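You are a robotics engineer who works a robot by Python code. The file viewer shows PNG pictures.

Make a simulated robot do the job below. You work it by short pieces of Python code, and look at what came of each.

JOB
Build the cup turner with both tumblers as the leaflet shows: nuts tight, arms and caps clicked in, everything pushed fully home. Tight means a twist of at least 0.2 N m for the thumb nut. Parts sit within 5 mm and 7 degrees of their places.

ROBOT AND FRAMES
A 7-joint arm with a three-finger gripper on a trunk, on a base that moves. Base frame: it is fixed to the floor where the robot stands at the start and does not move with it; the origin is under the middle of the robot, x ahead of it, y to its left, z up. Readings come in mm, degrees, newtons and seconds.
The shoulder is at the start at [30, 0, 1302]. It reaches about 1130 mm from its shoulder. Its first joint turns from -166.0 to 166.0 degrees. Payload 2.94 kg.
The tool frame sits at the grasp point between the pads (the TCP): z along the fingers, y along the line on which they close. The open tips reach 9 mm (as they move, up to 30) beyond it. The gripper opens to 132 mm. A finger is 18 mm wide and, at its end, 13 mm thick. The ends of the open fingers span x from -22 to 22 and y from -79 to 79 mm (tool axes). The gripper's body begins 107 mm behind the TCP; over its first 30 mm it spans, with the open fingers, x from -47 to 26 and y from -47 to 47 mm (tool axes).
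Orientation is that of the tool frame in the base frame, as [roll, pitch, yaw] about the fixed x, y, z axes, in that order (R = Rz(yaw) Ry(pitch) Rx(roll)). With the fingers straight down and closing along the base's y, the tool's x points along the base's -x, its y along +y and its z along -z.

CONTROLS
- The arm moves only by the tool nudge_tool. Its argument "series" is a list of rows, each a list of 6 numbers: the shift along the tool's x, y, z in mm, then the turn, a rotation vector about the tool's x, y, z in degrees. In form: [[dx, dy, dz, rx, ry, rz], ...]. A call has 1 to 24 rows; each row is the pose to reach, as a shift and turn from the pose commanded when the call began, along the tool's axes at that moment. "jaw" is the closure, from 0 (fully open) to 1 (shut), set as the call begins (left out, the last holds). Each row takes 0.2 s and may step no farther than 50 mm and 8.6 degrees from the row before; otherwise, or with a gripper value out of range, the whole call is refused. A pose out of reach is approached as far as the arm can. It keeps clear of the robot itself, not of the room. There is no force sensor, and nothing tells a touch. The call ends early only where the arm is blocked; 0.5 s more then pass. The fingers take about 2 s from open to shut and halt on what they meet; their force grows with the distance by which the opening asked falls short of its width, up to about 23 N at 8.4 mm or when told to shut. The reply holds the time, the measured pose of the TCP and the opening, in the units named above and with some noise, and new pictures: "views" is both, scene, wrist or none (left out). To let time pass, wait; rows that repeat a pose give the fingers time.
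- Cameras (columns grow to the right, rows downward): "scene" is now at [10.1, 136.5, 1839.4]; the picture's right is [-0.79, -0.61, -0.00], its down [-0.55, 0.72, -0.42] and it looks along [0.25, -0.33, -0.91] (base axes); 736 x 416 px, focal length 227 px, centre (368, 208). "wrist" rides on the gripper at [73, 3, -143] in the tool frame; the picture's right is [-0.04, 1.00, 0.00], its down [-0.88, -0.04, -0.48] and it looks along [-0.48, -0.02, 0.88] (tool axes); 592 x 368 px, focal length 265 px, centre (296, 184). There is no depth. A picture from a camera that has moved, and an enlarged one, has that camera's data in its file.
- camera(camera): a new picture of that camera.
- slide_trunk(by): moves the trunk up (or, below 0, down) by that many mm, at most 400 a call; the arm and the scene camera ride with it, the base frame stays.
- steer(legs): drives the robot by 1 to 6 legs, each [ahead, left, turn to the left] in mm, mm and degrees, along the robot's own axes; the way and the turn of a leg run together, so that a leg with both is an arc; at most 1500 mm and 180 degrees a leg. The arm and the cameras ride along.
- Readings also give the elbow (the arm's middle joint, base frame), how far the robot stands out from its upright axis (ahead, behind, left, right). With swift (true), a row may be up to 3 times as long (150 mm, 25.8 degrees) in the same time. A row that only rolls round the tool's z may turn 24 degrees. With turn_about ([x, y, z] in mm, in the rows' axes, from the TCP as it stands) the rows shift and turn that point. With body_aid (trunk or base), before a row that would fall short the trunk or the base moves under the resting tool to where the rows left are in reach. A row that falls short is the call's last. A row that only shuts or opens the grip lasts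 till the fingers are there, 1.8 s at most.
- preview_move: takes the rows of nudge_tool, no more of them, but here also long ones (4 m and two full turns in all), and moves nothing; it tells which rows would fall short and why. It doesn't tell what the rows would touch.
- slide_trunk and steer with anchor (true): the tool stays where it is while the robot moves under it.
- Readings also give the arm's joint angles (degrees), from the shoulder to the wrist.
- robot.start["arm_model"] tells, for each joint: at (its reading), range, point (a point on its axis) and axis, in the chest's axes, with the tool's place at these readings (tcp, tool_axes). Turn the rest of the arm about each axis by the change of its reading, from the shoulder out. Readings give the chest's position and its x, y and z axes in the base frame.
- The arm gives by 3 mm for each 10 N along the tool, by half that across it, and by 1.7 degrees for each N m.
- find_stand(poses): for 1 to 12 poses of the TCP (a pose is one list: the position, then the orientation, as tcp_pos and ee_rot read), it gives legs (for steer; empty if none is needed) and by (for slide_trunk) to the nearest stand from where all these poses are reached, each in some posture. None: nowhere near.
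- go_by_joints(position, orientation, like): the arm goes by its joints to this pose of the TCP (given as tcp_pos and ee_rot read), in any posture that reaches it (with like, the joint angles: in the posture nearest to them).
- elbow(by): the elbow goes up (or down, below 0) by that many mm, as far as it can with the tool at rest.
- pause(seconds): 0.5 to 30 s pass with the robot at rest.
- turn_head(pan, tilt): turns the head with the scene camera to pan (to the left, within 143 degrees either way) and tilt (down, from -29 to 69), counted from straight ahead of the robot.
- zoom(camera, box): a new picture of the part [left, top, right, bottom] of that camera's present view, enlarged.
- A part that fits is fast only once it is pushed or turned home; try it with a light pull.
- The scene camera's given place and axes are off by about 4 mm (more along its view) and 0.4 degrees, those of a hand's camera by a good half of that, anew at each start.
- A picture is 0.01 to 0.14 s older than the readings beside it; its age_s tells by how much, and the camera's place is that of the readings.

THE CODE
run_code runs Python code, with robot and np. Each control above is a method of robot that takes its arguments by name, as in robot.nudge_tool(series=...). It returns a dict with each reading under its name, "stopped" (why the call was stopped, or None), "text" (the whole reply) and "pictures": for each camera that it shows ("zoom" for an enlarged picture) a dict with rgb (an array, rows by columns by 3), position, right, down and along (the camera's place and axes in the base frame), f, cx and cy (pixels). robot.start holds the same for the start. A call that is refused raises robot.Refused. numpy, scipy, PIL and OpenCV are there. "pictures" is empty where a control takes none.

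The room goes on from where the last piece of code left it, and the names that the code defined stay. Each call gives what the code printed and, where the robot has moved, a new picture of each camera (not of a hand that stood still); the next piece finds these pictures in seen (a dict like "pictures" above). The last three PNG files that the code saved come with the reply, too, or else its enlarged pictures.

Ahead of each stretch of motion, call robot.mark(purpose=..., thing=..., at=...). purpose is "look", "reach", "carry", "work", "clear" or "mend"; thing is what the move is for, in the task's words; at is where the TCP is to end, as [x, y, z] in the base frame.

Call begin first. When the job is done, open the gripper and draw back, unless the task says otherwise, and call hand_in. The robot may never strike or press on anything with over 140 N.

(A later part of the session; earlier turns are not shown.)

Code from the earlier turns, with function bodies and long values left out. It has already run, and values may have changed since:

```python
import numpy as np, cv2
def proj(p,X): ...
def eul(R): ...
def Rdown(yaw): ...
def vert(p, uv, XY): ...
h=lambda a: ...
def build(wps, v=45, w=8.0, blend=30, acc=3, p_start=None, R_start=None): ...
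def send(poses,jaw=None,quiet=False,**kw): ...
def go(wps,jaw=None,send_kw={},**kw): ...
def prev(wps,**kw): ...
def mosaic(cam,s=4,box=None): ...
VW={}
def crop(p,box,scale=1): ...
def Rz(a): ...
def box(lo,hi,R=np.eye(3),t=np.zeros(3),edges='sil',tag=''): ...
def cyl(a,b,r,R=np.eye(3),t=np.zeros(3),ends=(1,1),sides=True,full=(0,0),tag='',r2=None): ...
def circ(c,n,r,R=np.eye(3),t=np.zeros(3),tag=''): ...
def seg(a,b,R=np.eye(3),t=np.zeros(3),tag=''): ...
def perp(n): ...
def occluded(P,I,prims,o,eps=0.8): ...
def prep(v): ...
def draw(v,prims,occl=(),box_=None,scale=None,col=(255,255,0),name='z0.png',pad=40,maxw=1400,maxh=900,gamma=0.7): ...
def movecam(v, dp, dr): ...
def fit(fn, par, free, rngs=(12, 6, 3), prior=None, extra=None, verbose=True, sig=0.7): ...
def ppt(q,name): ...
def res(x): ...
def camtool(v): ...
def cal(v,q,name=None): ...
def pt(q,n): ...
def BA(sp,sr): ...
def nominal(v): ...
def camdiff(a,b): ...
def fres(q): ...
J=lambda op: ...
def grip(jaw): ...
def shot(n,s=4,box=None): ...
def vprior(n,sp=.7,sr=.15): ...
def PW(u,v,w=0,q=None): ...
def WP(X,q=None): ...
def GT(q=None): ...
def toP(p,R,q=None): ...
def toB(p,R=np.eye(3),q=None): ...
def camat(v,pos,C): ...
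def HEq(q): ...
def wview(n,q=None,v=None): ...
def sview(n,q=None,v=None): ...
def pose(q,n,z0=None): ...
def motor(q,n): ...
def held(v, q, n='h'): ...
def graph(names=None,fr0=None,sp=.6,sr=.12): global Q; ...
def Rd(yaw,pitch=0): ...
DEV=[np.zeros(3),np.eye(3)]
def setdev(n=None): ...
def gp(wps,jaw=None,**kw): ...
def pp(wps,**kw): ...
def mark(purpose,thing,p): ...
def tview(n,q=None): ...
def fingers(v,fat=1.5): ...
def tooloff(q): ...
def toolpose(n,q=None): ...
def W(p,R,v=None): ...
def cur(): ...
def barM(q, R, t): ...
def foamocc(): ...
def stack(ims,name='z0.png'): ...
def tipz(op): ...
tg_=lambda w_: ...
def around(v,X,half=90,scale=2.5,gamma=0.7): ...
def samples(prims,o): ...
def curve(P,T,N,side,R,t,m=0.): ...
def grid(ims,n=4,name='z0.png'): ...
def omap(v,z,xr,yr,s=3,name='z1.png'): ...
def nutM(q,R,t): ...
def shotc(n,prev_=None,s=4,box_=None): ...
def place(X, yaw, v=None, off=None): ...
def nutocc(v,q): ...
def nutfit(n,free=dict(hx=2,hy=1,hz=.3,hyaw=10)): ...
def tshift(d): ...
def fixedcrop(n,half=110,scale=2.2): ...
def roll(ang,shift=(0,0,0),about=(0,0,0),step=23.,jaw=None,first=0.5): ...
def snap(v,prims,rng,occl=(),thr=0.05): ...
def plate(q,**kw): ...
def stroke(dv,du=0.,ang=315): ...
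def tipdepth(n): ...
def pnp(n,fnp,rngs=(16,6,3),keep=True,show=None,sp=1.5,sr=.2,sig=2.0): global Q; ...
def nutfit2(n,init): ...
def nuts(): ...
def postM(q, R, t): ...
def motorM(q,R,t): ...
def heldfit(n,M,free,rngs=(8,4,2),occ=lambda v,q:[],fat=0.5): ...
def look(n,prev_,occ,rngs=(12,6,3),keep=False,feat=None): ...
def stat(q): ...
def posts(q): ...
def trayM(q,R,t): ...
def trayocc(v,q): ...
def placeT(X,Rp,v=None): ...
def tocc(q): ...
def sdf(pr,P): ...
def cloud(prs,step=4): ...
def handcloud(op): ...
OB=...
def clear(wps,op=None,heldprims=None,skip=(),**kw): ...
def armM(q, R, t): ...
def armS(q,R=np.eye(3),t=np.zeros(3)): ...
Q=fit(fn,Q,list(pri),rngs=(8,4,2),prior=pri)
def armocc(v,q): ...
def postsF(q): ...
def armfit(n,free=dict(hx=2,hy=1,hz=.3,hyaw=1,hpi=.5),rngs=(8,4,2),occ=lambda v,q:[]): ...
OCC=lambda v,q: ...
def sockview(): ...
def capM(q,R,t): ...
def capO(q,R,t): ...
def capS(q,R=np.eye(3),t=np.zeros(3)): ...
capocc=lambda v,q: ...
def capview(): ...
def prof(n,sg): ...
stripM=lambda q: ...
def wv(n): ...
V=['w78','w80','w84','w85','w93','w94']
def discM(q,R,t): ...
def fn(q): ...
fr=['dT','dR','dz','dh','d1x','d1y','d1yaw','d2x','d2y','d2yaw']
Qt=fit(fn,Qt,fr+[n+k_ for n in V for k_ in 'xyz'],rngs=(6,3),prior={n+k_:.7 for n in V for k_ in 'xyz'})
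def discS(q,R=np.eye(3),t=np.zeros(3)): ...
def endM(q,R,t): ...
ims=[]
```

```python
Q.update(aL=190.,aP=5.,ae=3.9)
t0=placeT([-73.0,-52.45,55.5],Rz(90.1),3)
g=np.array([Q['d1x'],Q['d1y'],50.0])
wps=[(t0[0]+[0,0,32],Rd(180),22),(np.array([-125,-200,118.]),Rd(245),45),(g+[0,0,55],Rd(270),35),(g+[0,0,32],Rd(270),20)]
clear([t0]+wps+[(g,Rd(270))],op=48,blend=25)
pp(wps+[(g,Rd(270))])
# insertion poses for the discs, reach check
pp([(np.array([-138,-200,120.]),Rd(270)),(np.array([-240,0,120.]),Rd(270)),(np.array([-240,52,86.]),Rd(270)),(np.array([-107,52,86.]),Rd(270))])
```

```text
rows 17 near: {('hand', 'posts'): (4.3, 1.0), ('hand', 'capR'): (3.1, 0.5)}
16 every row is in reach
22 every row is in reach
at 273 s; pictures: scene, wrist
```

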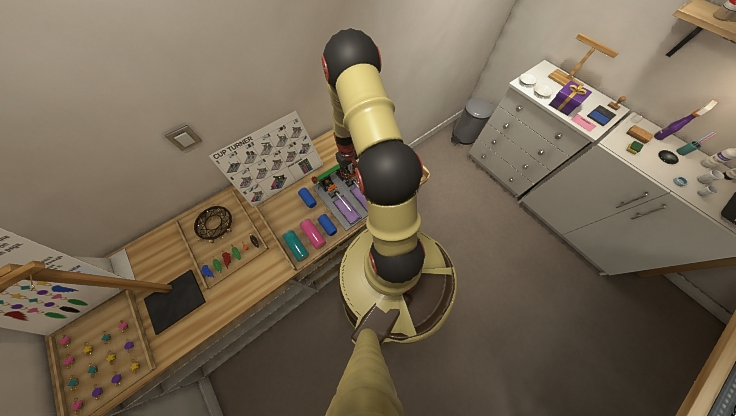

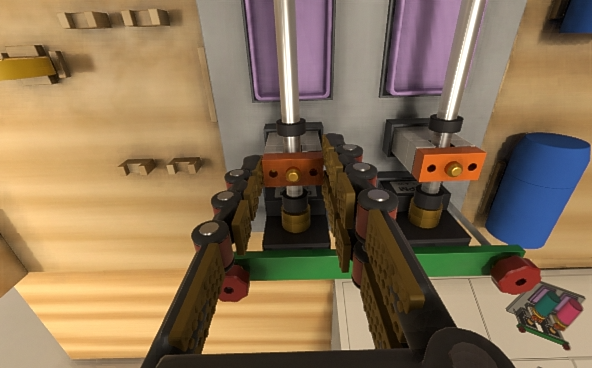

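```python
mark('clear','second cap',t0[0]+[0,0,32])
r=gp([t0])
r=grip(J(48))
s8=capview()
setdev(None)
mark('reach','first disc',g)
r=gp(wps,blend=25)
shot('w99')
docc=[box([-158,-400,-14],[-120,-220,-2],edges='none')]
def fn(q):
    v=wview('w99',q);return [(v,discM(q,*pose(q,'d1')),fingers(v)+docc)]
Qt=fit(fn,Q,['d1x','d1y','d1yaw'],rngs=(14,6,3))
v=wview('w99');print(v['tp'],eul(v['tR']))
c=draw(*fn(Qt)[0],pad=100,maxh=500)
stack([s8,c['drawn']])
```

```text
t=273.7 rows=3 tcp=[ 452.7 -287.   910.8] rot=[-179.8, 0.6, 165.7] err=[-1.54  1.    3.08] rerr=[0.07 0.03 0.31] open=39.7 q=[34.4, 27.7, 37.5, 95.0, 0.3, 18.9, -20.3] stopped=None
t=274.7 rows=1 tcp=[ 452.4 -287.   908.7] rot=[-179.9, 0.7, 165.6] err=[-1.84  1.    0.98] rerr=[ 0.14 -0.09  0.21] open=48.1 q=[34.4, 27.9, 37.5, 94.9, 0.5, 18.8, -20.5] stopped=None
t=278.1 rows=15 tcp=[ 337.4 -473.8  910.7] rot=[-180.0, 0.1, -104.8] err=[-1.25  0.47  2.99] rerr=[ 0.08  0.05 -0.02] open=48.1 q=[57.2, 33.2, 34.4, 87.1, 0.3, 25.1, -132.7] stopped=None
n,med: [(48, 0.59)]
d1x=-138.85(0.03), d1y=-263.03(0.05), d1yaw=-0.09(0.12)
[-138.52 -261.75   82.  ] [-180.    0.  -90.]
at 278 s; pictures: scene, wrist, z0.png
```

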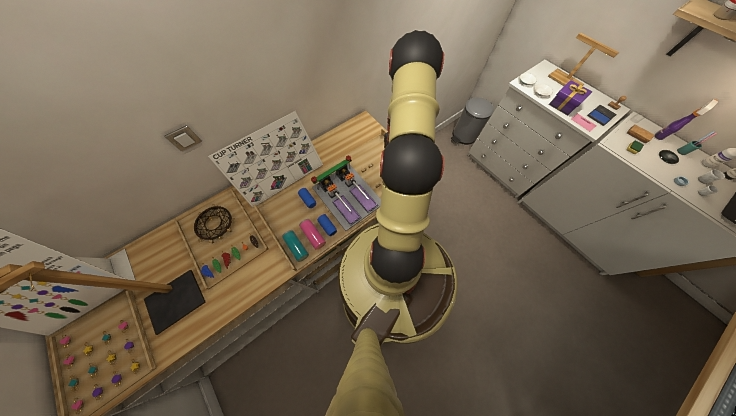

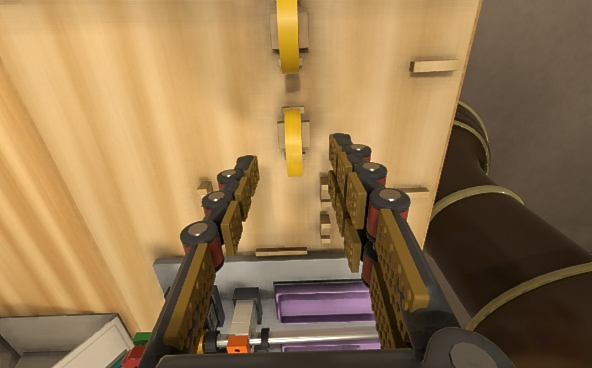

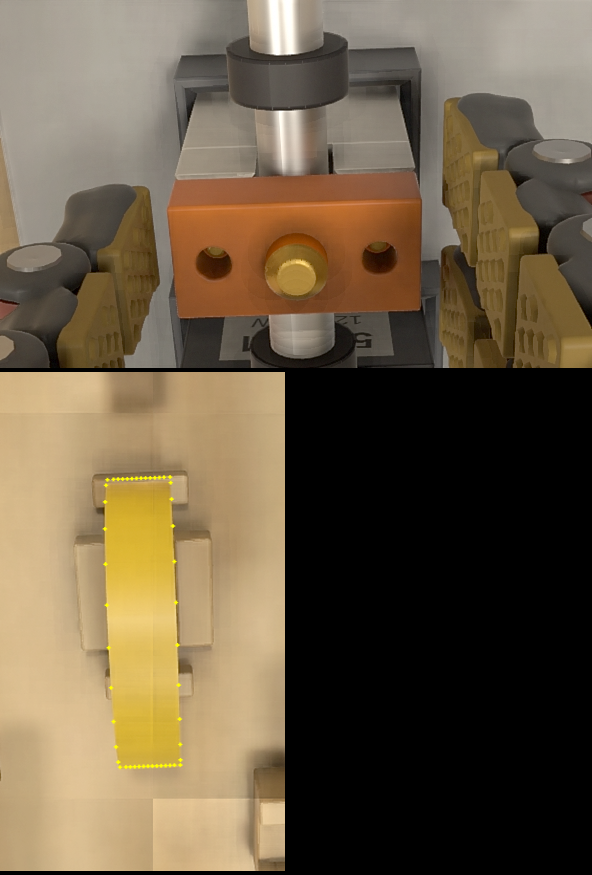

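```python
g=np.array([-138.8,-262.4,50.0])
r=gp([(g,Rd(270),10)],jaw=J(24))
shot('w100')
def fn(q):
    v=wview('w100',q);return [(v,discM(q,*pose(q,'d1')),fingers(v,0)+docc)]
Qt=fit(fn,Q,['d1x','d1y','d1yaw'],rngs=(10,6,3))
if abs(Qt['d1x']-g[0])<1.5:
    r=grip(1.0)
    shot('w101')
    Q.update(hx=0,hy=0,hz=-36.,hyaw=90,hro=0,hpi=0)
    Qt=heldfit('w101',discM,dict(hx=2,hy=1,hz=.5,hyaw=1,hpi=1),fat=-1)
    v=wview('w101');c=draw(v,discM(Qt,*held(v,Qt)),fingers(v,-1),pad=100,maxh=700)
```

```text
t=279.5 rows=5 tcp=[ 336.3 -475.9  878.1] rot=[-180.0, 0.1, -104.8] err=[-1.95 -1.09  2.39] rerr=[ 0.08  0.05 -0.02] open=24.2 q=[57.3, 36.7, 35.2, 84.8, 0.3, 23.1, -132.8] stopped=None
n,med: [(44, 0.3)]
d1x=-138.95(0.03), d1y=-261.52(0.04), d1yaw=0.02(0.10)
t=280.4 rows=1 tcp=[ 336.7 -473.7  878. ] rot=[179.9, 0.1, -104.8] err=[-1.55  1.11  2.29] rerr=[ 0.11  0.14 -0.02] open=12.0 q=[57.3, 36.7, 35.2, 84.9, 0.2, 23.2, -132.7] stopped=None
n,med: [(44, 0.31)]
hx=-0.69(0.07), hy=0.24(0.09), hz=-37.63(0.18), hyaw=90.01(0.13), hpi=-0.59(0.23)
held at [-138.56 -261.71   12.37] [ 0.   -0.59  0.01] tool [-138.8 -262.4   50. ]
at 280 s; pictures: scene, wrist, z0.png
```

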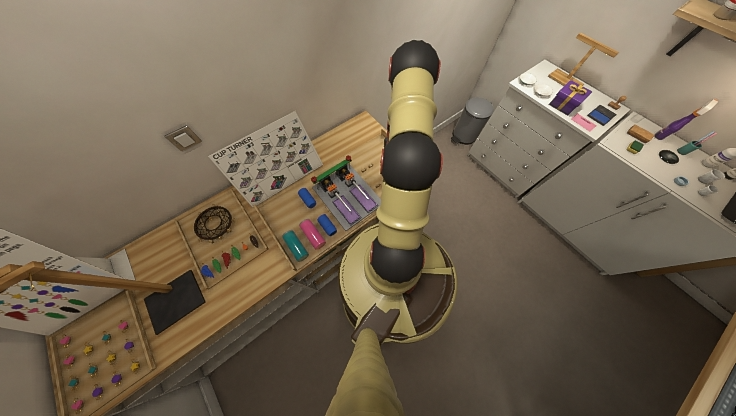

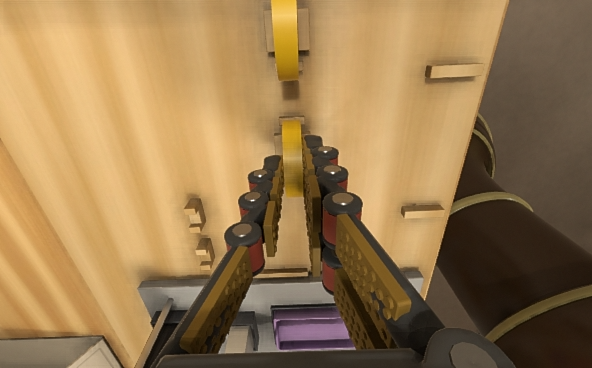

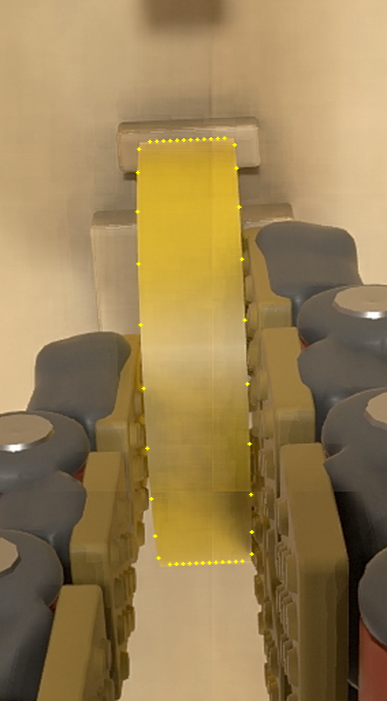

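```python
Q.update(hx=-.35,hy=.2,hz=-36.8,hyaw=90.,hro=0,hpi=0)
OB.pop('disc1',None)
p0=cur()[0]
wps=[(p0+[0,0,28],Rd(270),18),placeT([-252,-130,60],Rz(0),45),placeT([-252,45,54],Rz(0),45),placeT([-236,51.6,50],Rz(0),12)]
b=clear(wps,heldprims=discS(Q),blend=25,skip=('floor',))
if min(x[0] for x in b.values())>3:
    mark('carry','first disc',placeT([-107,51.7,50],Rz(0))[0])
    r=gp(wps,blend=25)
    OCC3=lambda M:(lambda v,q:tocc(q)+M(q,*held(v,q))+posts(q)+OB['armL']+OB['armR']+OB['capL']+OB['capR'])
    look('w102',None,OCC3(discS))
    Qt=heldfit('w102',discM,dict(hx=2,hy=1,hz=.5,hyaw=1,hpi=1),fat=-1)
    v=wview('w102');c=draw(v,discM(Qt,*held(v,Qt))+endM(Q,*pose(Q,'aL'))+armM(Q,*pose(Q,'aL'))+plate(Q)+stat(Q),fingers(v,-1)+posts(Q),box_=[0,0,2368,1472])
```

```text
rows 12 near: {('part', 'trayL'): (6.9, 12.0), ('hand', 'armL'): (6.6, 12.0)}
t=283.1 rows=12 tcp=[ 321.3 -145.7  915.1] rot=[179.9, 0.1, -104.8] err=[-2.76  1.    2.53] rerr=[ 0.11  0.14 -0.02] open=12.0 q=[26.7, 13.2, 46.9, 117.7, 3.4, 2.3, -105.3] stopped=None
n,med: [(238, 0.28)]
w102x=0.47(0.22), w102y=0.11(0.19), w102z=0.29(0.39), w102a=0.20(0.09), w102b=0.17(0.13), w102c=-0.13(0.04)
n,med: [(44, 0.16)]
hx=-0.55(0.07), hy=0.28(0.10), hz=-37.11(0.15), hyaw=89.92(0.13), hpi=-0.64(0.23)
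held at [-235.55   52.03   49.98] [ 0.2  -0.47 -0.21] tool [-235.73   51.36   87.09]
at 283 s; pictures: scene, wrist, z0.png
```

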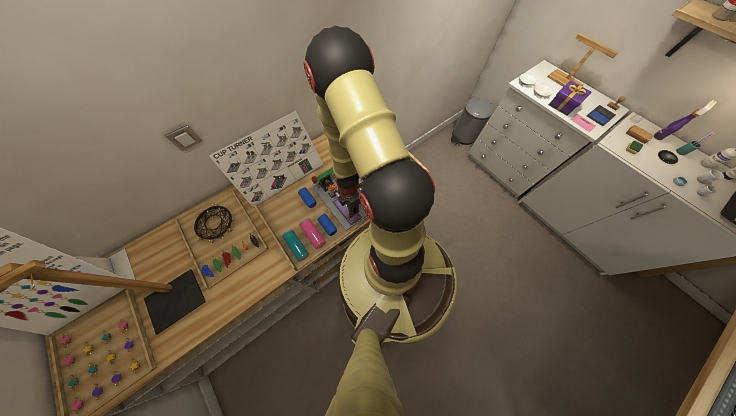

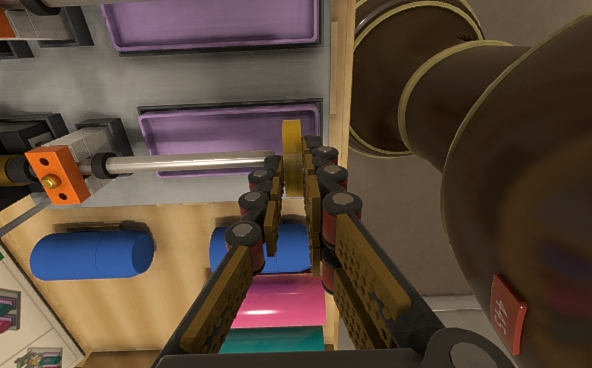

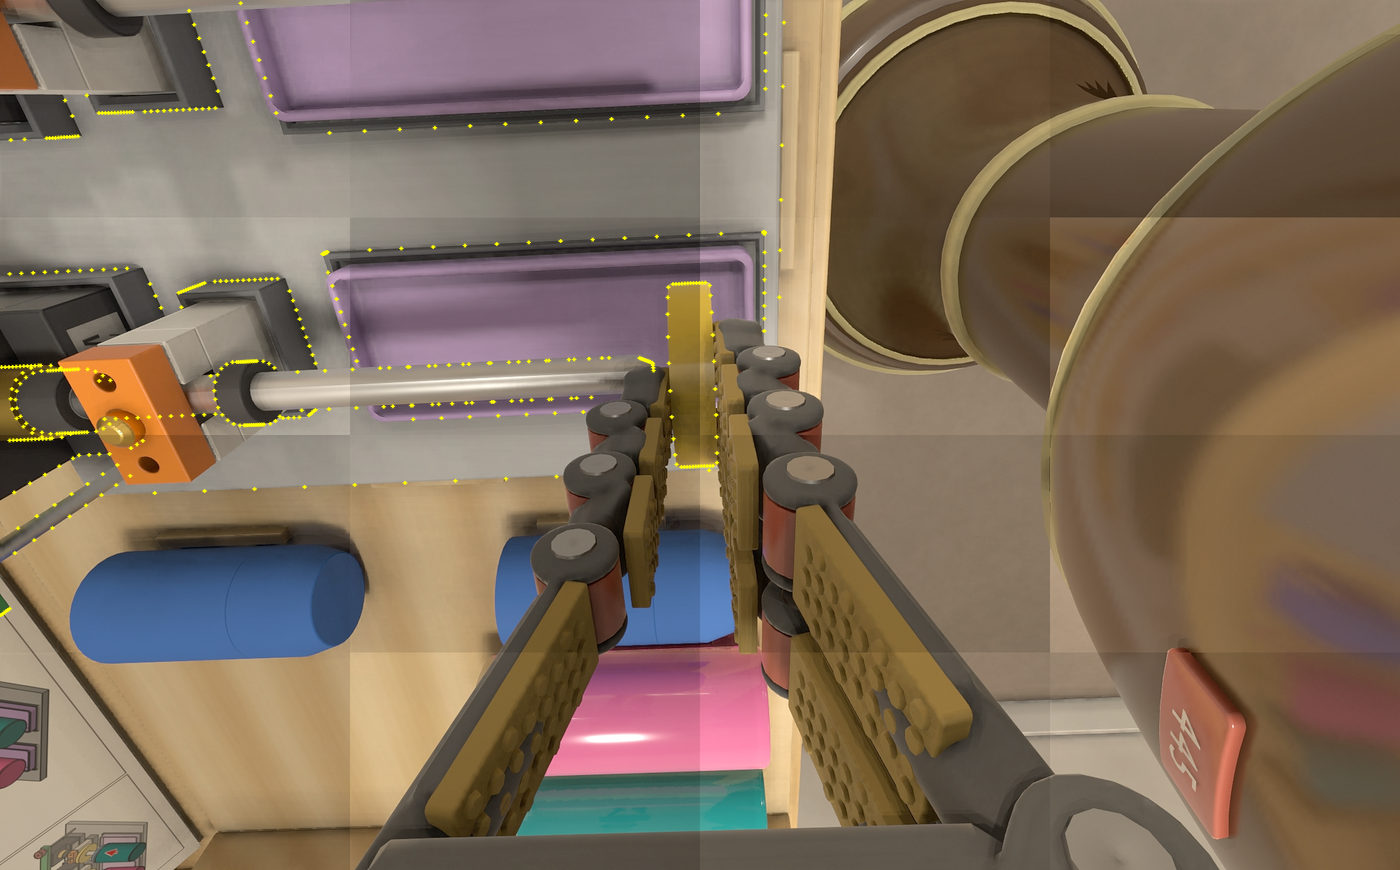

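```python
def shaftM(q,R,t):
    L=q['aL'];c2=cyl([-q['aE'],0,0],[-q['aD'],0,0],q['aR'],R,t);c2['pol']=1
    return [c2,cyl([-L+q['aP'],0,0],[-q['aE'],0,0],q['as'],R,t,ends=(0,0))]
Q.update(aLpi=0.,aRpi=0.)
VL=['w102','w81','w82','w83','w95','w96','w86','w87'];VR=['w86','w87','w95','w96','w89']
def fn(q):
    return [(wview(n,q),shaftM(q,*pose(q,'aL')),fingers(wview(n,q))) for n in VL]+[(wview(n,q),shaftM(q,*pose(q,'aR')),fingers(wview(n,q))) for n in VR]
fr=[a+b for a in('aL','aR') for b in('x','y','z','yaw','pi')]
Qa=fit(fn,Q,fr,rngs=(8,4,2))
for n in('aL','aR'):
    R,t=pose(Qa,n);print(n,t,t+R@[-68,0,0],t+R@[-190,0,0])
```

```text
n,med: [(65, 0.26), (66, 0.18), (66, 0.14), (66, 0.2), (56, 0.31), (56, 0.18), (56, 0.55), (56, 0.47), (44, 0.48), (43, 0.18), (40, 0.32), (40, 0.49), (44, 0.31)]
aLx=-33.03(0.02), aLy=51.70(0.05), aLz=49.49(0.09), aLyaw=0.34(0.03), aLpi=0.06(0.06), aRx=-32.28(0.05), aRy=-52.52(0.07), aRz=49.72(0.14), aRyaw=0.32(0.04), aRpi=-1.11(0.09)
aL [-33.03  51.7   49.49] [-101.03   51.3    49.55] [-223.03   50.56   49.67]
aR [-32.28 -52.52  49.72] [-100.27  -52.9    48.4 ] [-222.25  -53.57   46.03]
at 283 s; pictures: none, as the robot has not moved
```

```python
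Q.update({k_:Qa[k_] for k_ in fr if k_[1]=='L'});OB['armL']=armS(Q,*pose(Q,'aL'))
Q.update(hx=-.5,hy=.25,hz=-37.0)
setdev('w102')
def onarm(n,u,dv=0,dw=0):
    R,t=pose(Q,n);return t+R[:,0]*(u-t[0])/R[0,0]+[0,dv,dw]
r=gp([placeT(onarm('aL',-231),Rz(.2),4),placeT(onarm('aL',-218),Rz(.2),5),placeT(onarm('aL',-200),Rz(.2),9)],blend=1)
look('w103','w102',OCC3(discS))
Qt=heldfit('w103',discM,dict(hx=2,hy=1,hz=.5,hyaw=1,hpi=1),fat=-1)
v=wview('w103');c=draw(v,discM(Qt,*held(v,Qt))+endM(Q,*pose(Q,'aL')),fingers(v,-1),box_=[800,400,1600,900])
```

```text
t=285.0 rows=7 tcp=[ 357.3 -155.9  913.7] rot=[-179.9, -0.2, -104.4] err=[-0.77  0.97  1.53] rerr=[0.   0.14 0.06] open=12.0 q=[25.6, 15.9, 44.6, 114.1, -1.4, 4.9, -99.9] stopped=None
n,med: [(301, 0.31)]
w103x=1.28(0.18), w103y=0.08(0.15), w103z=0.19(0.21), w103a=0.04(0.09), w103b=0.05(0.10), w103c=0.05(0.03)
n,med: [(44, 0.12)]
hx=-0.52(0.07), hy=0.26(0.10), hz=-37.07(0.15), hyaw=89.94(0.13), hpi=-0.59(0.23)
held at [-199.1    50.6    49.49] [-0.16 -0.7   0.32] tool [-199.44   50.18   86.55]
at 285 s; pictures: scene, wrist, z0.png
```

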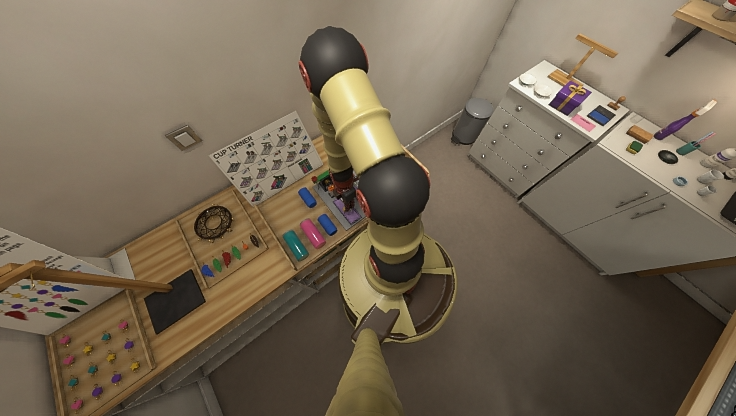

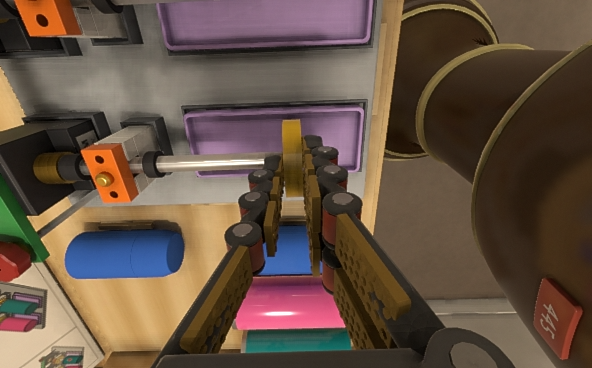

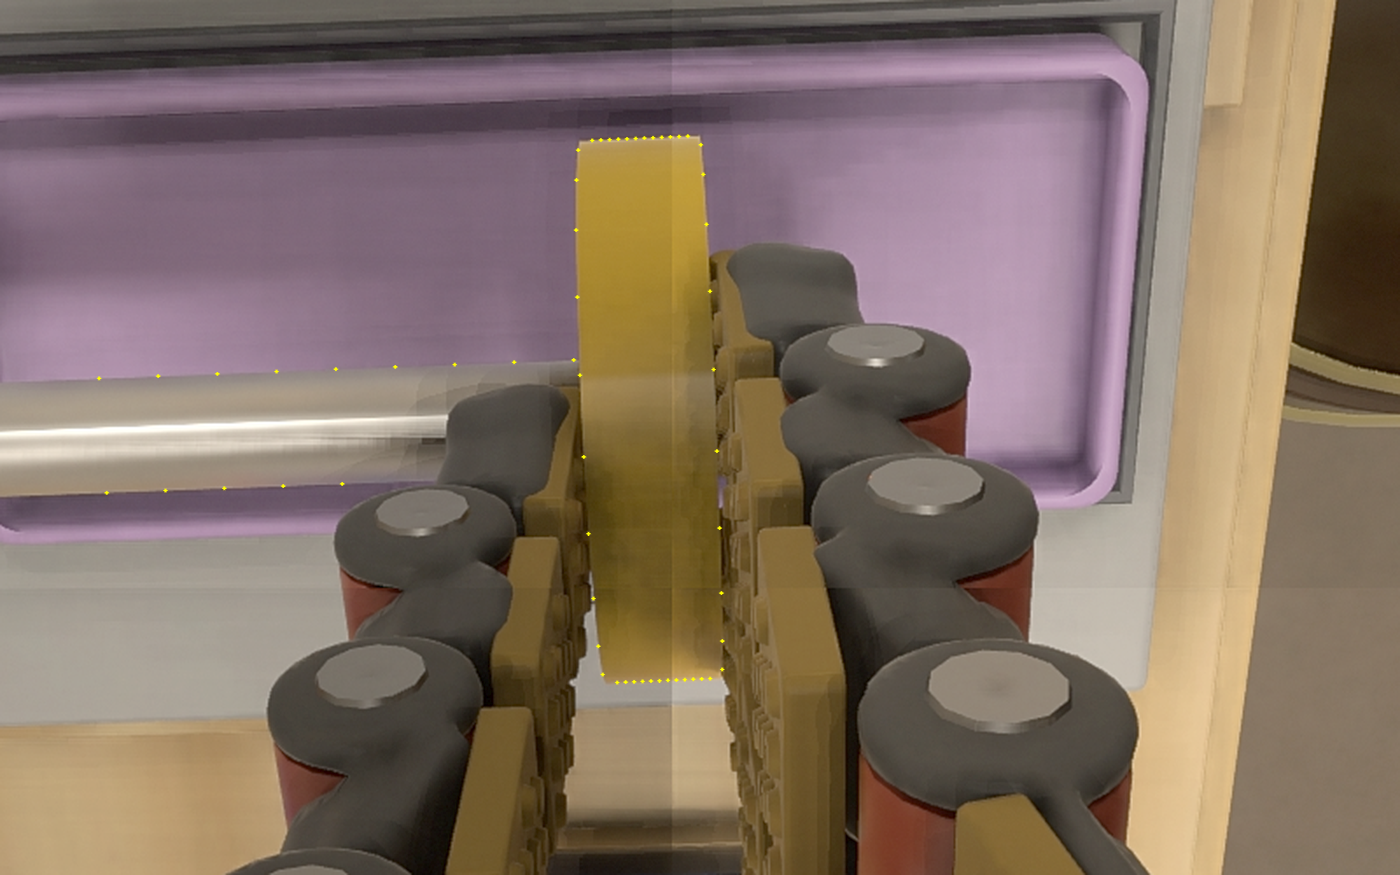

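```python
setdev('w103');DEV[0][0]=.8
wps=[placeT(onarm('aL',-114),Rz(.3),22),placeT(onarm('aL',-104.2),Rz(.3),3.5)]
clear(wps,op=12,blend=1)
r=gp(wps,blend=1)
look('w104','w103',OCC3(discS))
Qt=heldfit('w104',discM,dict(hx=2,hy=1,hz=.5,hyaw=1,hpi=1),fat=-1)
v=wview('w104');c=draw(v,discM(Qt,*held(v,Qt))+shaftM(Q,*pose(Q,'aL')),fingers(v,-1),box_=[800,400,1600,900])
```

```text
rows 8 near: {('hand', 'armL'): (2.4, 4.7), ('hand', 'capL'): (2.9, 8.0), ('hand', 'posts'): (6.3, 8.0)}
t=286.9 rows=8 tcp=[ 446.7 -178.2  913.6] rot=[179.6, -0.2, -104.3] err=[-3.83  2.45  1.32] rerr=[-0.05  0.55  0.23] open=12.0 q=[23.1, 22.4, 41.0, 101.7, -1.0, 15.1, -97.9] stopped=None
n,med: [(252, 0.86)]
w104x=2.26(0.19), w104y=0.19(0.16), w104z=-0.81(0.23), w104a=-0.01(0.11), w104b=-0.01(0.14), w104c=0.02(0.05)
n,med: [(44, 0.15)]
hx=-0.55(0.07), hy=0.14(0.09), hz=-37.25(0.16), hyaw=89.98(0.13), hpi=-0.23(0.23)
held at [-102.81   51.4    48.3 ] [-0.06 -0.3   0.25] tool [-102.99   50.88   85.55]
at 287 s; pictures: scene, wrist, z0.png
```

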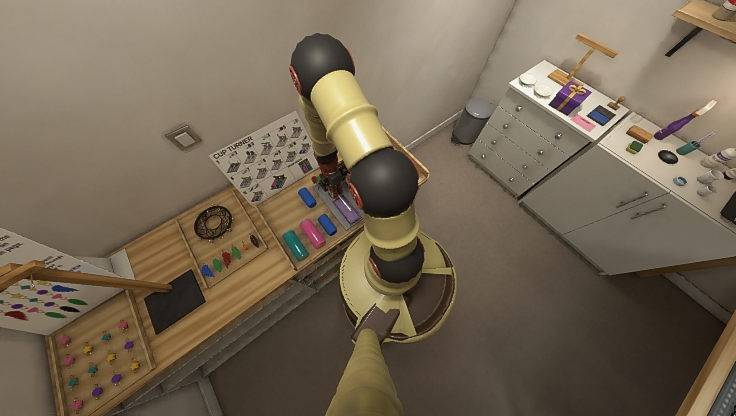

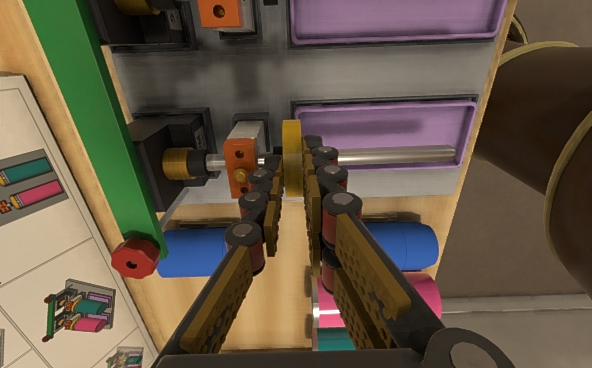

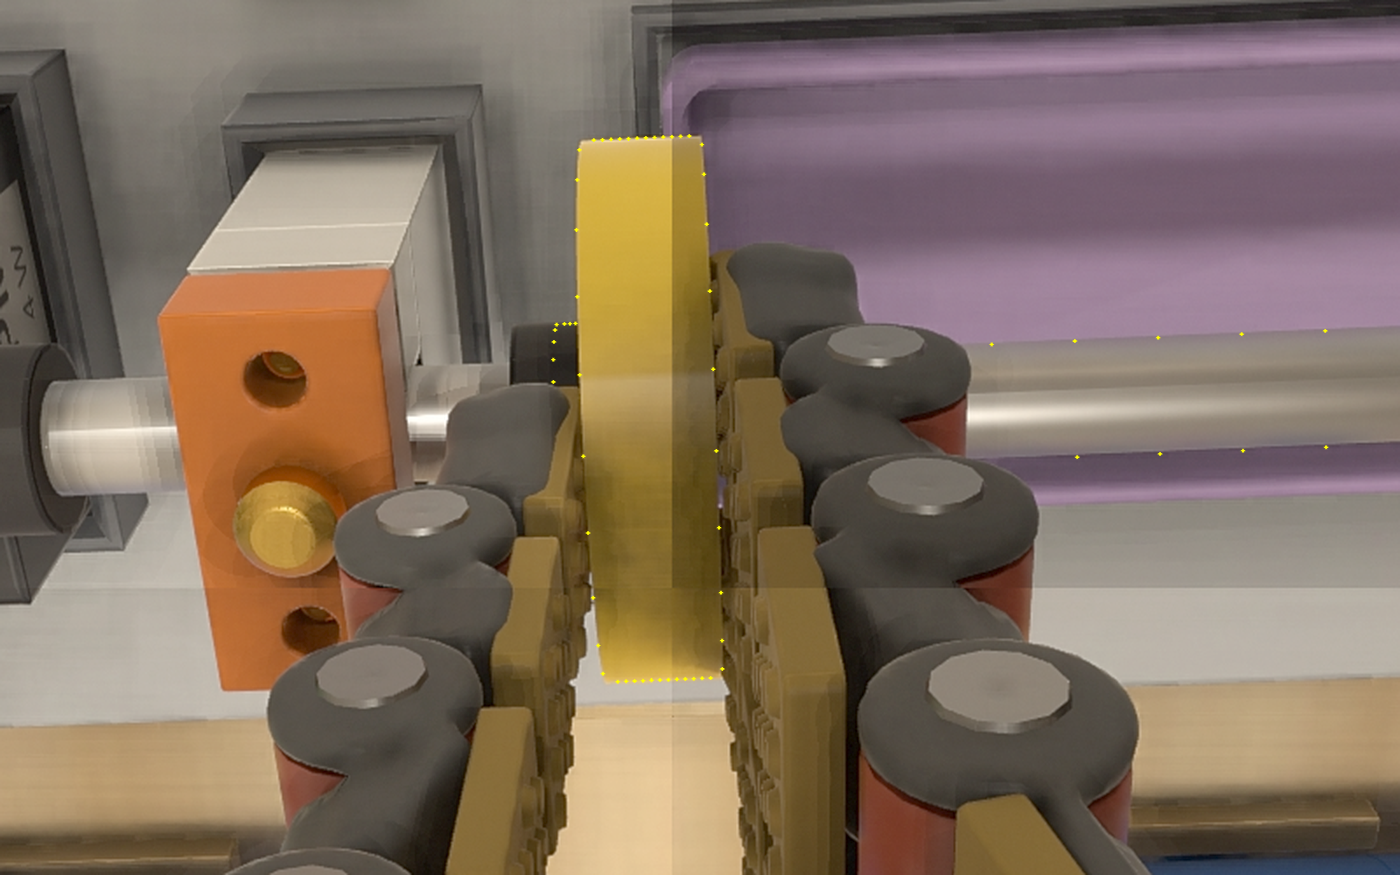

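```python
def relook(n,occ,start=None,rngs=(12,6,3),feat=None):
    if start: Q.update({n+k_:x for k_,x in start.items()})
    pnp(n,lambda v,q:(plate(q)+(stat(q) if feat is None else feat(q)),fingers(v)+nuts()+occ(v,q)),rngs=rngs,keep=False)
relook('w104',OCC3(discS),dict(x=-2.2,y=.1,z=.1))
Qt=heldfit('w104',discM,dict(hx=2,hy=1,hz=.5,hyaw=1,hpi=1),fat=-1)
v=wview('w104');c=draw(v,discM(Qt,*held(v,Qt))+shaftM(Q,*pose(Q,'aL'))+plate(Q),fingers(v,-1),box_=[800,400,1600,900])
```

```text
n,med: [(344, 0.5)]
w104x=-2.20(0.12), w104y=0.08(0.12), w104z=-0.51(0.14), w104a=-0.02(0.09), w104b=0.24(0.08), w104c=0.12(0.03)
n,med: [(44, 0.15)]
hx=-0.55(0.07), hy=0.14(0.09), hz=-37.25(0.16), hyaw=89.98(0.13), hpi=-0.23(0.23)
held at [-107.43   51.28   48.6 ] [-0.06 -0.05  0.35] tool [-107.45   50.77   85.86]
at 287 s; pictures: z0.png
```

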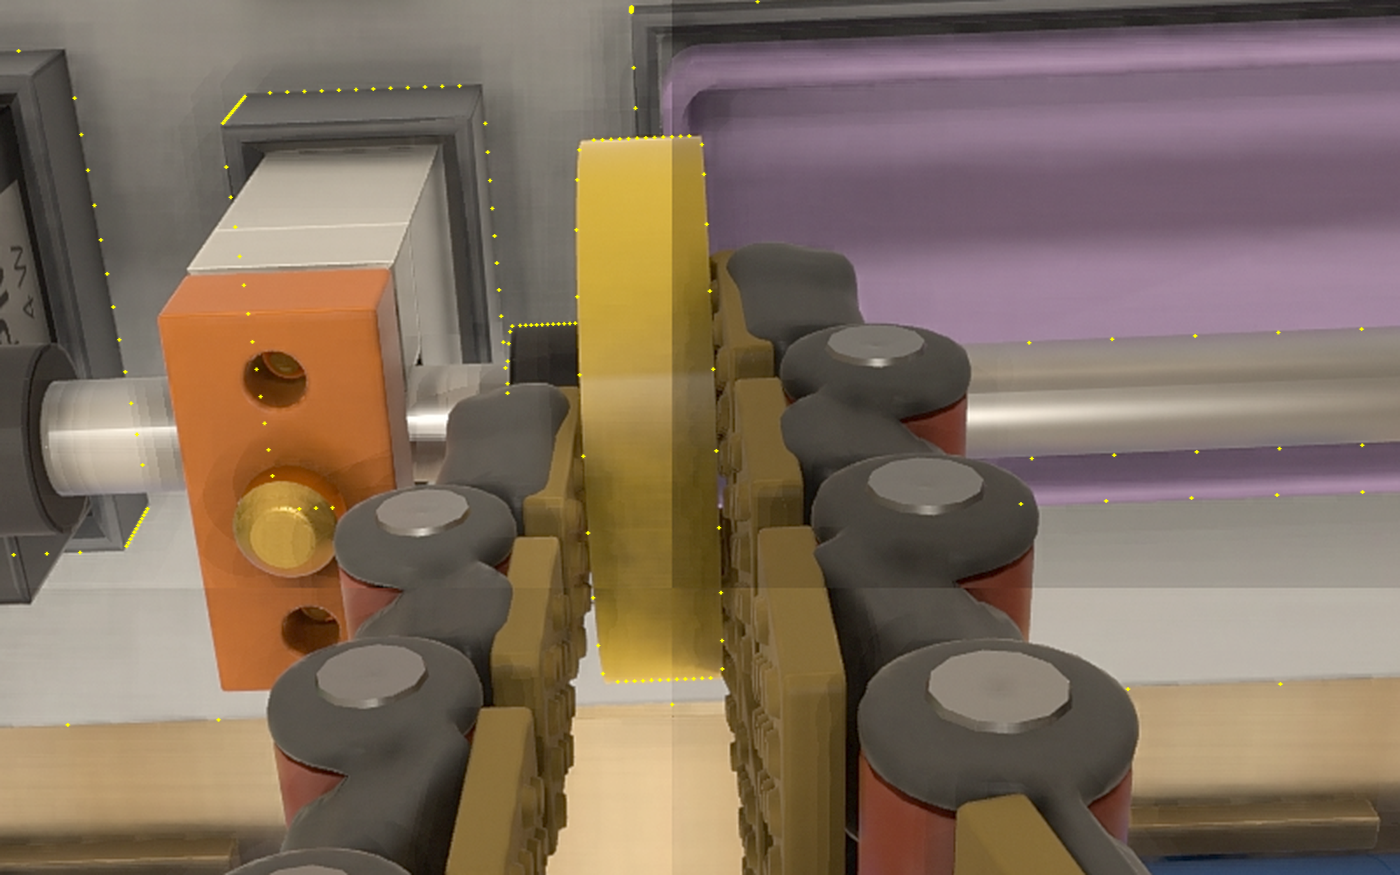

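```python
mark('work','first disc (light pull check)',placeT(onarm('aL',-108.6),Rz(.3))[0])
r=gp([placeT(onarm('aL',-108.8),Rz(.3),2.5)])
shotc('w105','w103');relook('w105',OCC3(discS),dict(x=1.5))
Qt=heldfit('w105',discM,dict(hx=2,hy=1,hz=.5,hyaw=1,hpi=1),fat=-1)
ims=[(255*(crop(VW[n],[950,500,1350,800],1.7)['rgb']/255.)**.6).astype(np.uint8) for n in ('w104','w105')];grid(ims,2)
```

```text
t=287.7 rows=3 tcp=[ 444.9 -179.2  913.4] rot=[-179.6, -0.2, -104.4] err=[-1.18  0.31  1.12] rerr=[-0.25 -0.22  0.13] open=12.0 q=[23.4, 21.8, 41.4, 102.3, -0.2, 14.0, -98.9] stopped=None
n,med: [(345, 0.4)]
w105x=1.20(0.12), w105y=-0.49(0.11), w105z=0.22(0.14), w105a=0.02(0.08), w105b=-0.15(0.08), w105c=0.13(0.02)
n,med: [(44, 0.15)]
hx=-0.55(0.07), hy=0.16(0.10), hz=-37.24(0.16), hyaw=89.95(0.13), hpi=-0.23(0.23)
held at [-108.36   50.71   49.34] [-0.02 -0.43  0.33] tool [-108.65   50.17   86.59]
at 288 s; pictures: scene, wrist, z0.png
```

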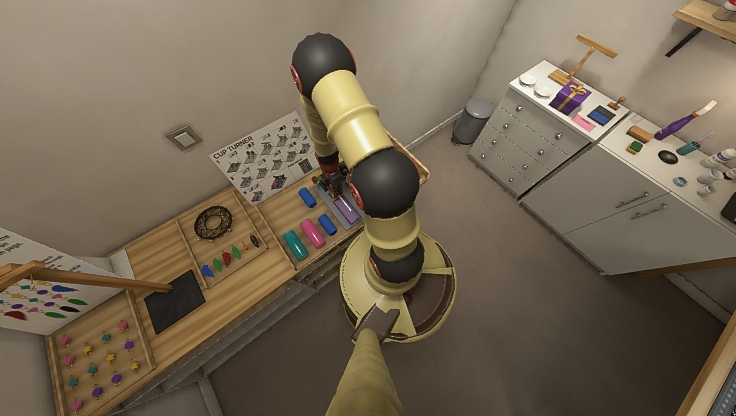

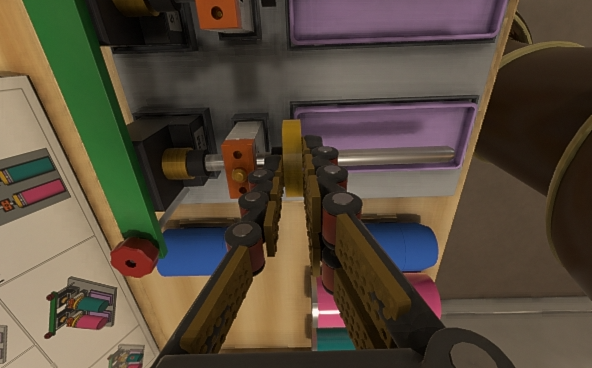

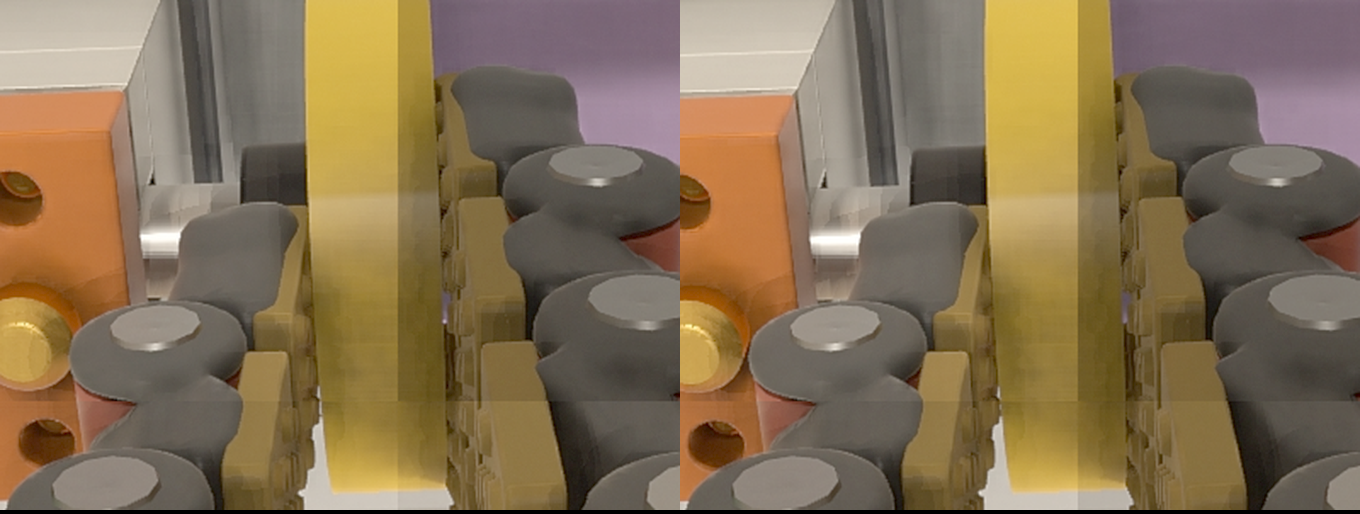

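```python
mark('work','first disc (push home)',placeT(onarm('aL',-107),Rz(.3))[0])
r=gp([placeT(onarm('aL',-105.6,dv=.3),Rz(.3),2.5)])
Q.update(dLx=-107.1,dLy=51.3,dLz=49.3,dLyaw=.3);OB['discL']=discS(Q,*pose(Q,'dL'))
t0=placeT(onarm('aL',-107.2,dv=.3),Rz(.3),2.5)
g=np.array([Q['d2x'],Q['d2y'],50.0])
wps=[(t0[0]+[0,0,28],Rd(270),14),(np.array([-125,-150,122.]),Rd(270),48),(g+[0,0,62],Rd(270),45),(g+[0,0,32],Rd(270),20)]
b=clear([t0]+wps,op=17.5,blend=8)
mark('clear','first disc',t0[0]+[0,0,28])
r=gp([t0],jaw=J(17.5))
shotc('w106','w103');relook('w106',OCC3(discS),dict(x=1))
def fn(q):
    v=wview('w106',q);return [(v,discM(q,*pose(q,'dL')),fingers(v,-1))]
Qt=fit(fn,Q,['dLx','dLy','dLyaw','dLpi'] if 'dLpi' in Q else ['dLx','dLy','dLyaw'],rngs=(8,4,2))
ims=[(255*(crop(VW[n],[950,500,1350,800],1.7)['rgb']/255.)**.6).astype(np.uint8) for n in ('w104','w106')];grid(ims,2)
```

```text
t=288.4 rows=3 tcp=[ 445.9 -178.1  914.2] rot=[179.8, -0.2, -104.3] err=[-3.35  1.91  1.92] rerr=[-0.1   0.36  0.23] open=12.0 q=[23.3, 22.1, 41.2, 101.9, -0.4, 14.7, -98.6] stopped=None
rows 14 near: {('hand', 'posts'): (5.7, 0.5), ('hand', 'armL'): (2.1, 0.5), ('hand', 'capL'): (2.2, 0.5), ('hand', 'discL'): (1.9, 2.3)}
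t=289.4 rows=1 tcp=[ 446.3 -178.4  914.1] rot=[179.8, -0.1, -104.3] err=[-1.4   1.22  1.82] rerr=[-0.01  0.33  0.23] open=17.5 q=[23.3, 22.2, 41.1, 101.8, -0.4, 14.7, -98.7] stopped=None
n,med: [(343, 0.41)]
w106x=1.18(0.12), w106y=-0.62(0.11), w106z=-0.51(0.14), w106a=0.02(0.09), w106b=0.08(0.09), w106c=0.12(0.02)
n,med: [(44, 0.36)]
dLx=-107.39(0.03), dLy=50.94(0.03), dLyaw=0.31(0.10)
at 289 s; pictures: scene, wrist, z0.png
```

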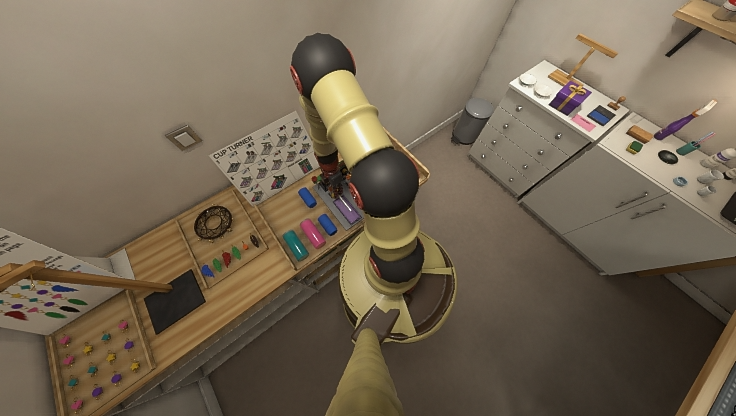

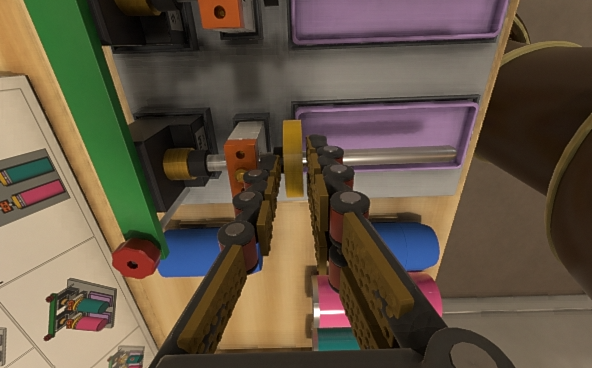

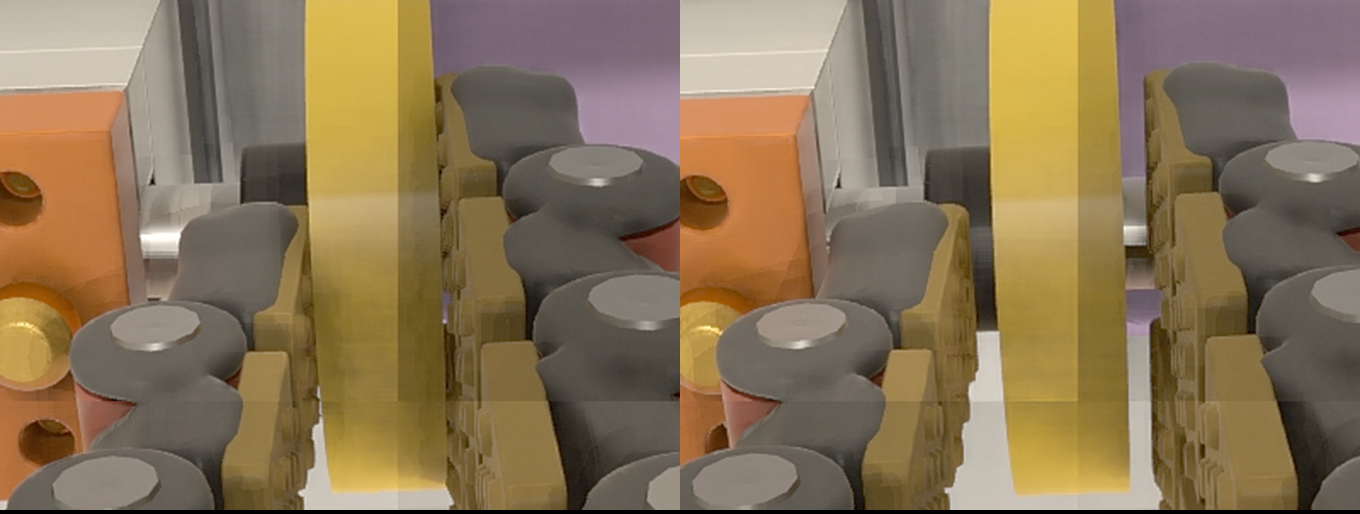

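```python
mark('reach','second disc',g)
r=gp(wps,blend=8)
setdev(None)
shot('w107')
def fn(q):
    v=wview('w107',q);return [(v,discM(q,*pose(q,'d2')),fingers(v,0)+docc)]
Qt=fit(fn,Q,['d2x','d2y','d2yaw'],rngs=(10,5,3))
v=wview('w107');print(v['tp'],eul(v['tR']))
c=draw(*fn(Qt)[0],pad=100,maxh=500)
```

```text
t=292.6 rows=14 tcp=[ 314.2 -553.2  908.1] rot=[-179.8, 0.1, -104.7] err=[-2.25  0.77  0.63] rerr=[ 0.09 -0.1   0.13] open=17.5 q=[63.0, 39.1, 31.3, 78.2, 0.4, 31.2, -138.6] stopped=None
n,med: [(53, 0.4)]
d2x=-138.33(0.03), d2y=-344.56(0.04), d2yaw=-0.04(0.12)
[-139.64 -344.48   81.81] [-179.95   -0.04  -90.05]
at 293 s; pictures: scene, wrist, z0.png
```

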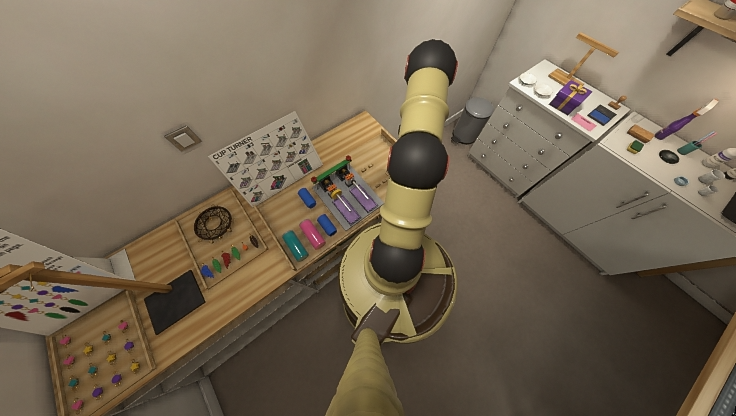

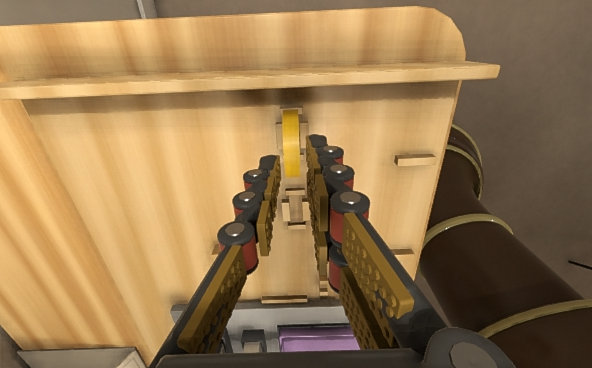

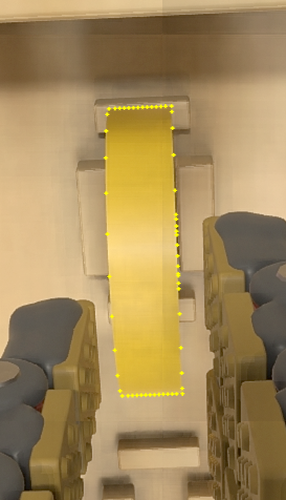

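```python
g=np.array([-138.5,-344.5,50.0])
r=gp([(g,Rd(270),10)],jaw=J(23))
shot('w108')
def fn(q):
    v=wview('w108',q);return [(v,discM(q,*pose(q,'d2')),fingers(v,0)+docc)]
Qt=fit(fn,Q,['d2x','d2y','d2yaw'],rngs=(10,6,3))
if abs(Qt['d2x']-g[0])<1.5:
    r=grip(1.0)
    shot('w109')
    Q.update(hx=0,hy=0,hz=-36.5,hyaw=90,hro=0,hpi=0)
    Qt=heldfit('w109',discM,dict(hx=2,hy=1,hz=.5,hyaw=1,hpi=1),fat=-1)
    v=wview('w109');c=draw(v,discM(Qt,*held(v,Qt)),fingers(v,-1),pad=100,maxh=600)
```

```text
t=294.0 rows=5 tcp=[ 316.1 -553.3  876.8] rot=[-179.8, 0.1, -104.7] err=[-1.49  0.97  1.13] rerr=[ 0.03 -0.15  0.08] open=22.6 q=[62.8, 42.6, 31.8, 76.0, 0.4, 29.4, -138.4] stopped=None
n,med: [(44, 0.13)]
d2x=-138.61(0.03), d2y=-344.37(0.03), d2yaw=-0.02(0.09)
t=295.0 rows=1 tcp=[ 316.5 -553.6  876.9] rot=[-179.9, 0.2, -104.7] err=[-1.09  0.67  1.23] rerr=[ 0.16 -0.07  0.08] open=12.0 q=[62.8, 42.6, 31.7, 76.0, 0.3, 29.5, -138.3] stopped=None
n,med: [(82, 0.41)]
hx=-0.49(0.07), hy=-0.13(0.02), hz=-36.74(0.16), hyaw=89.91(0.08), hpi=0.71(0.08)
held at [-138.63 -344.01   13.26] [ 0.    0.71 -0.09] tool [-138.5 -344.5   50. ]
at 295 s; pictures: scene, wrist, z0.png
```

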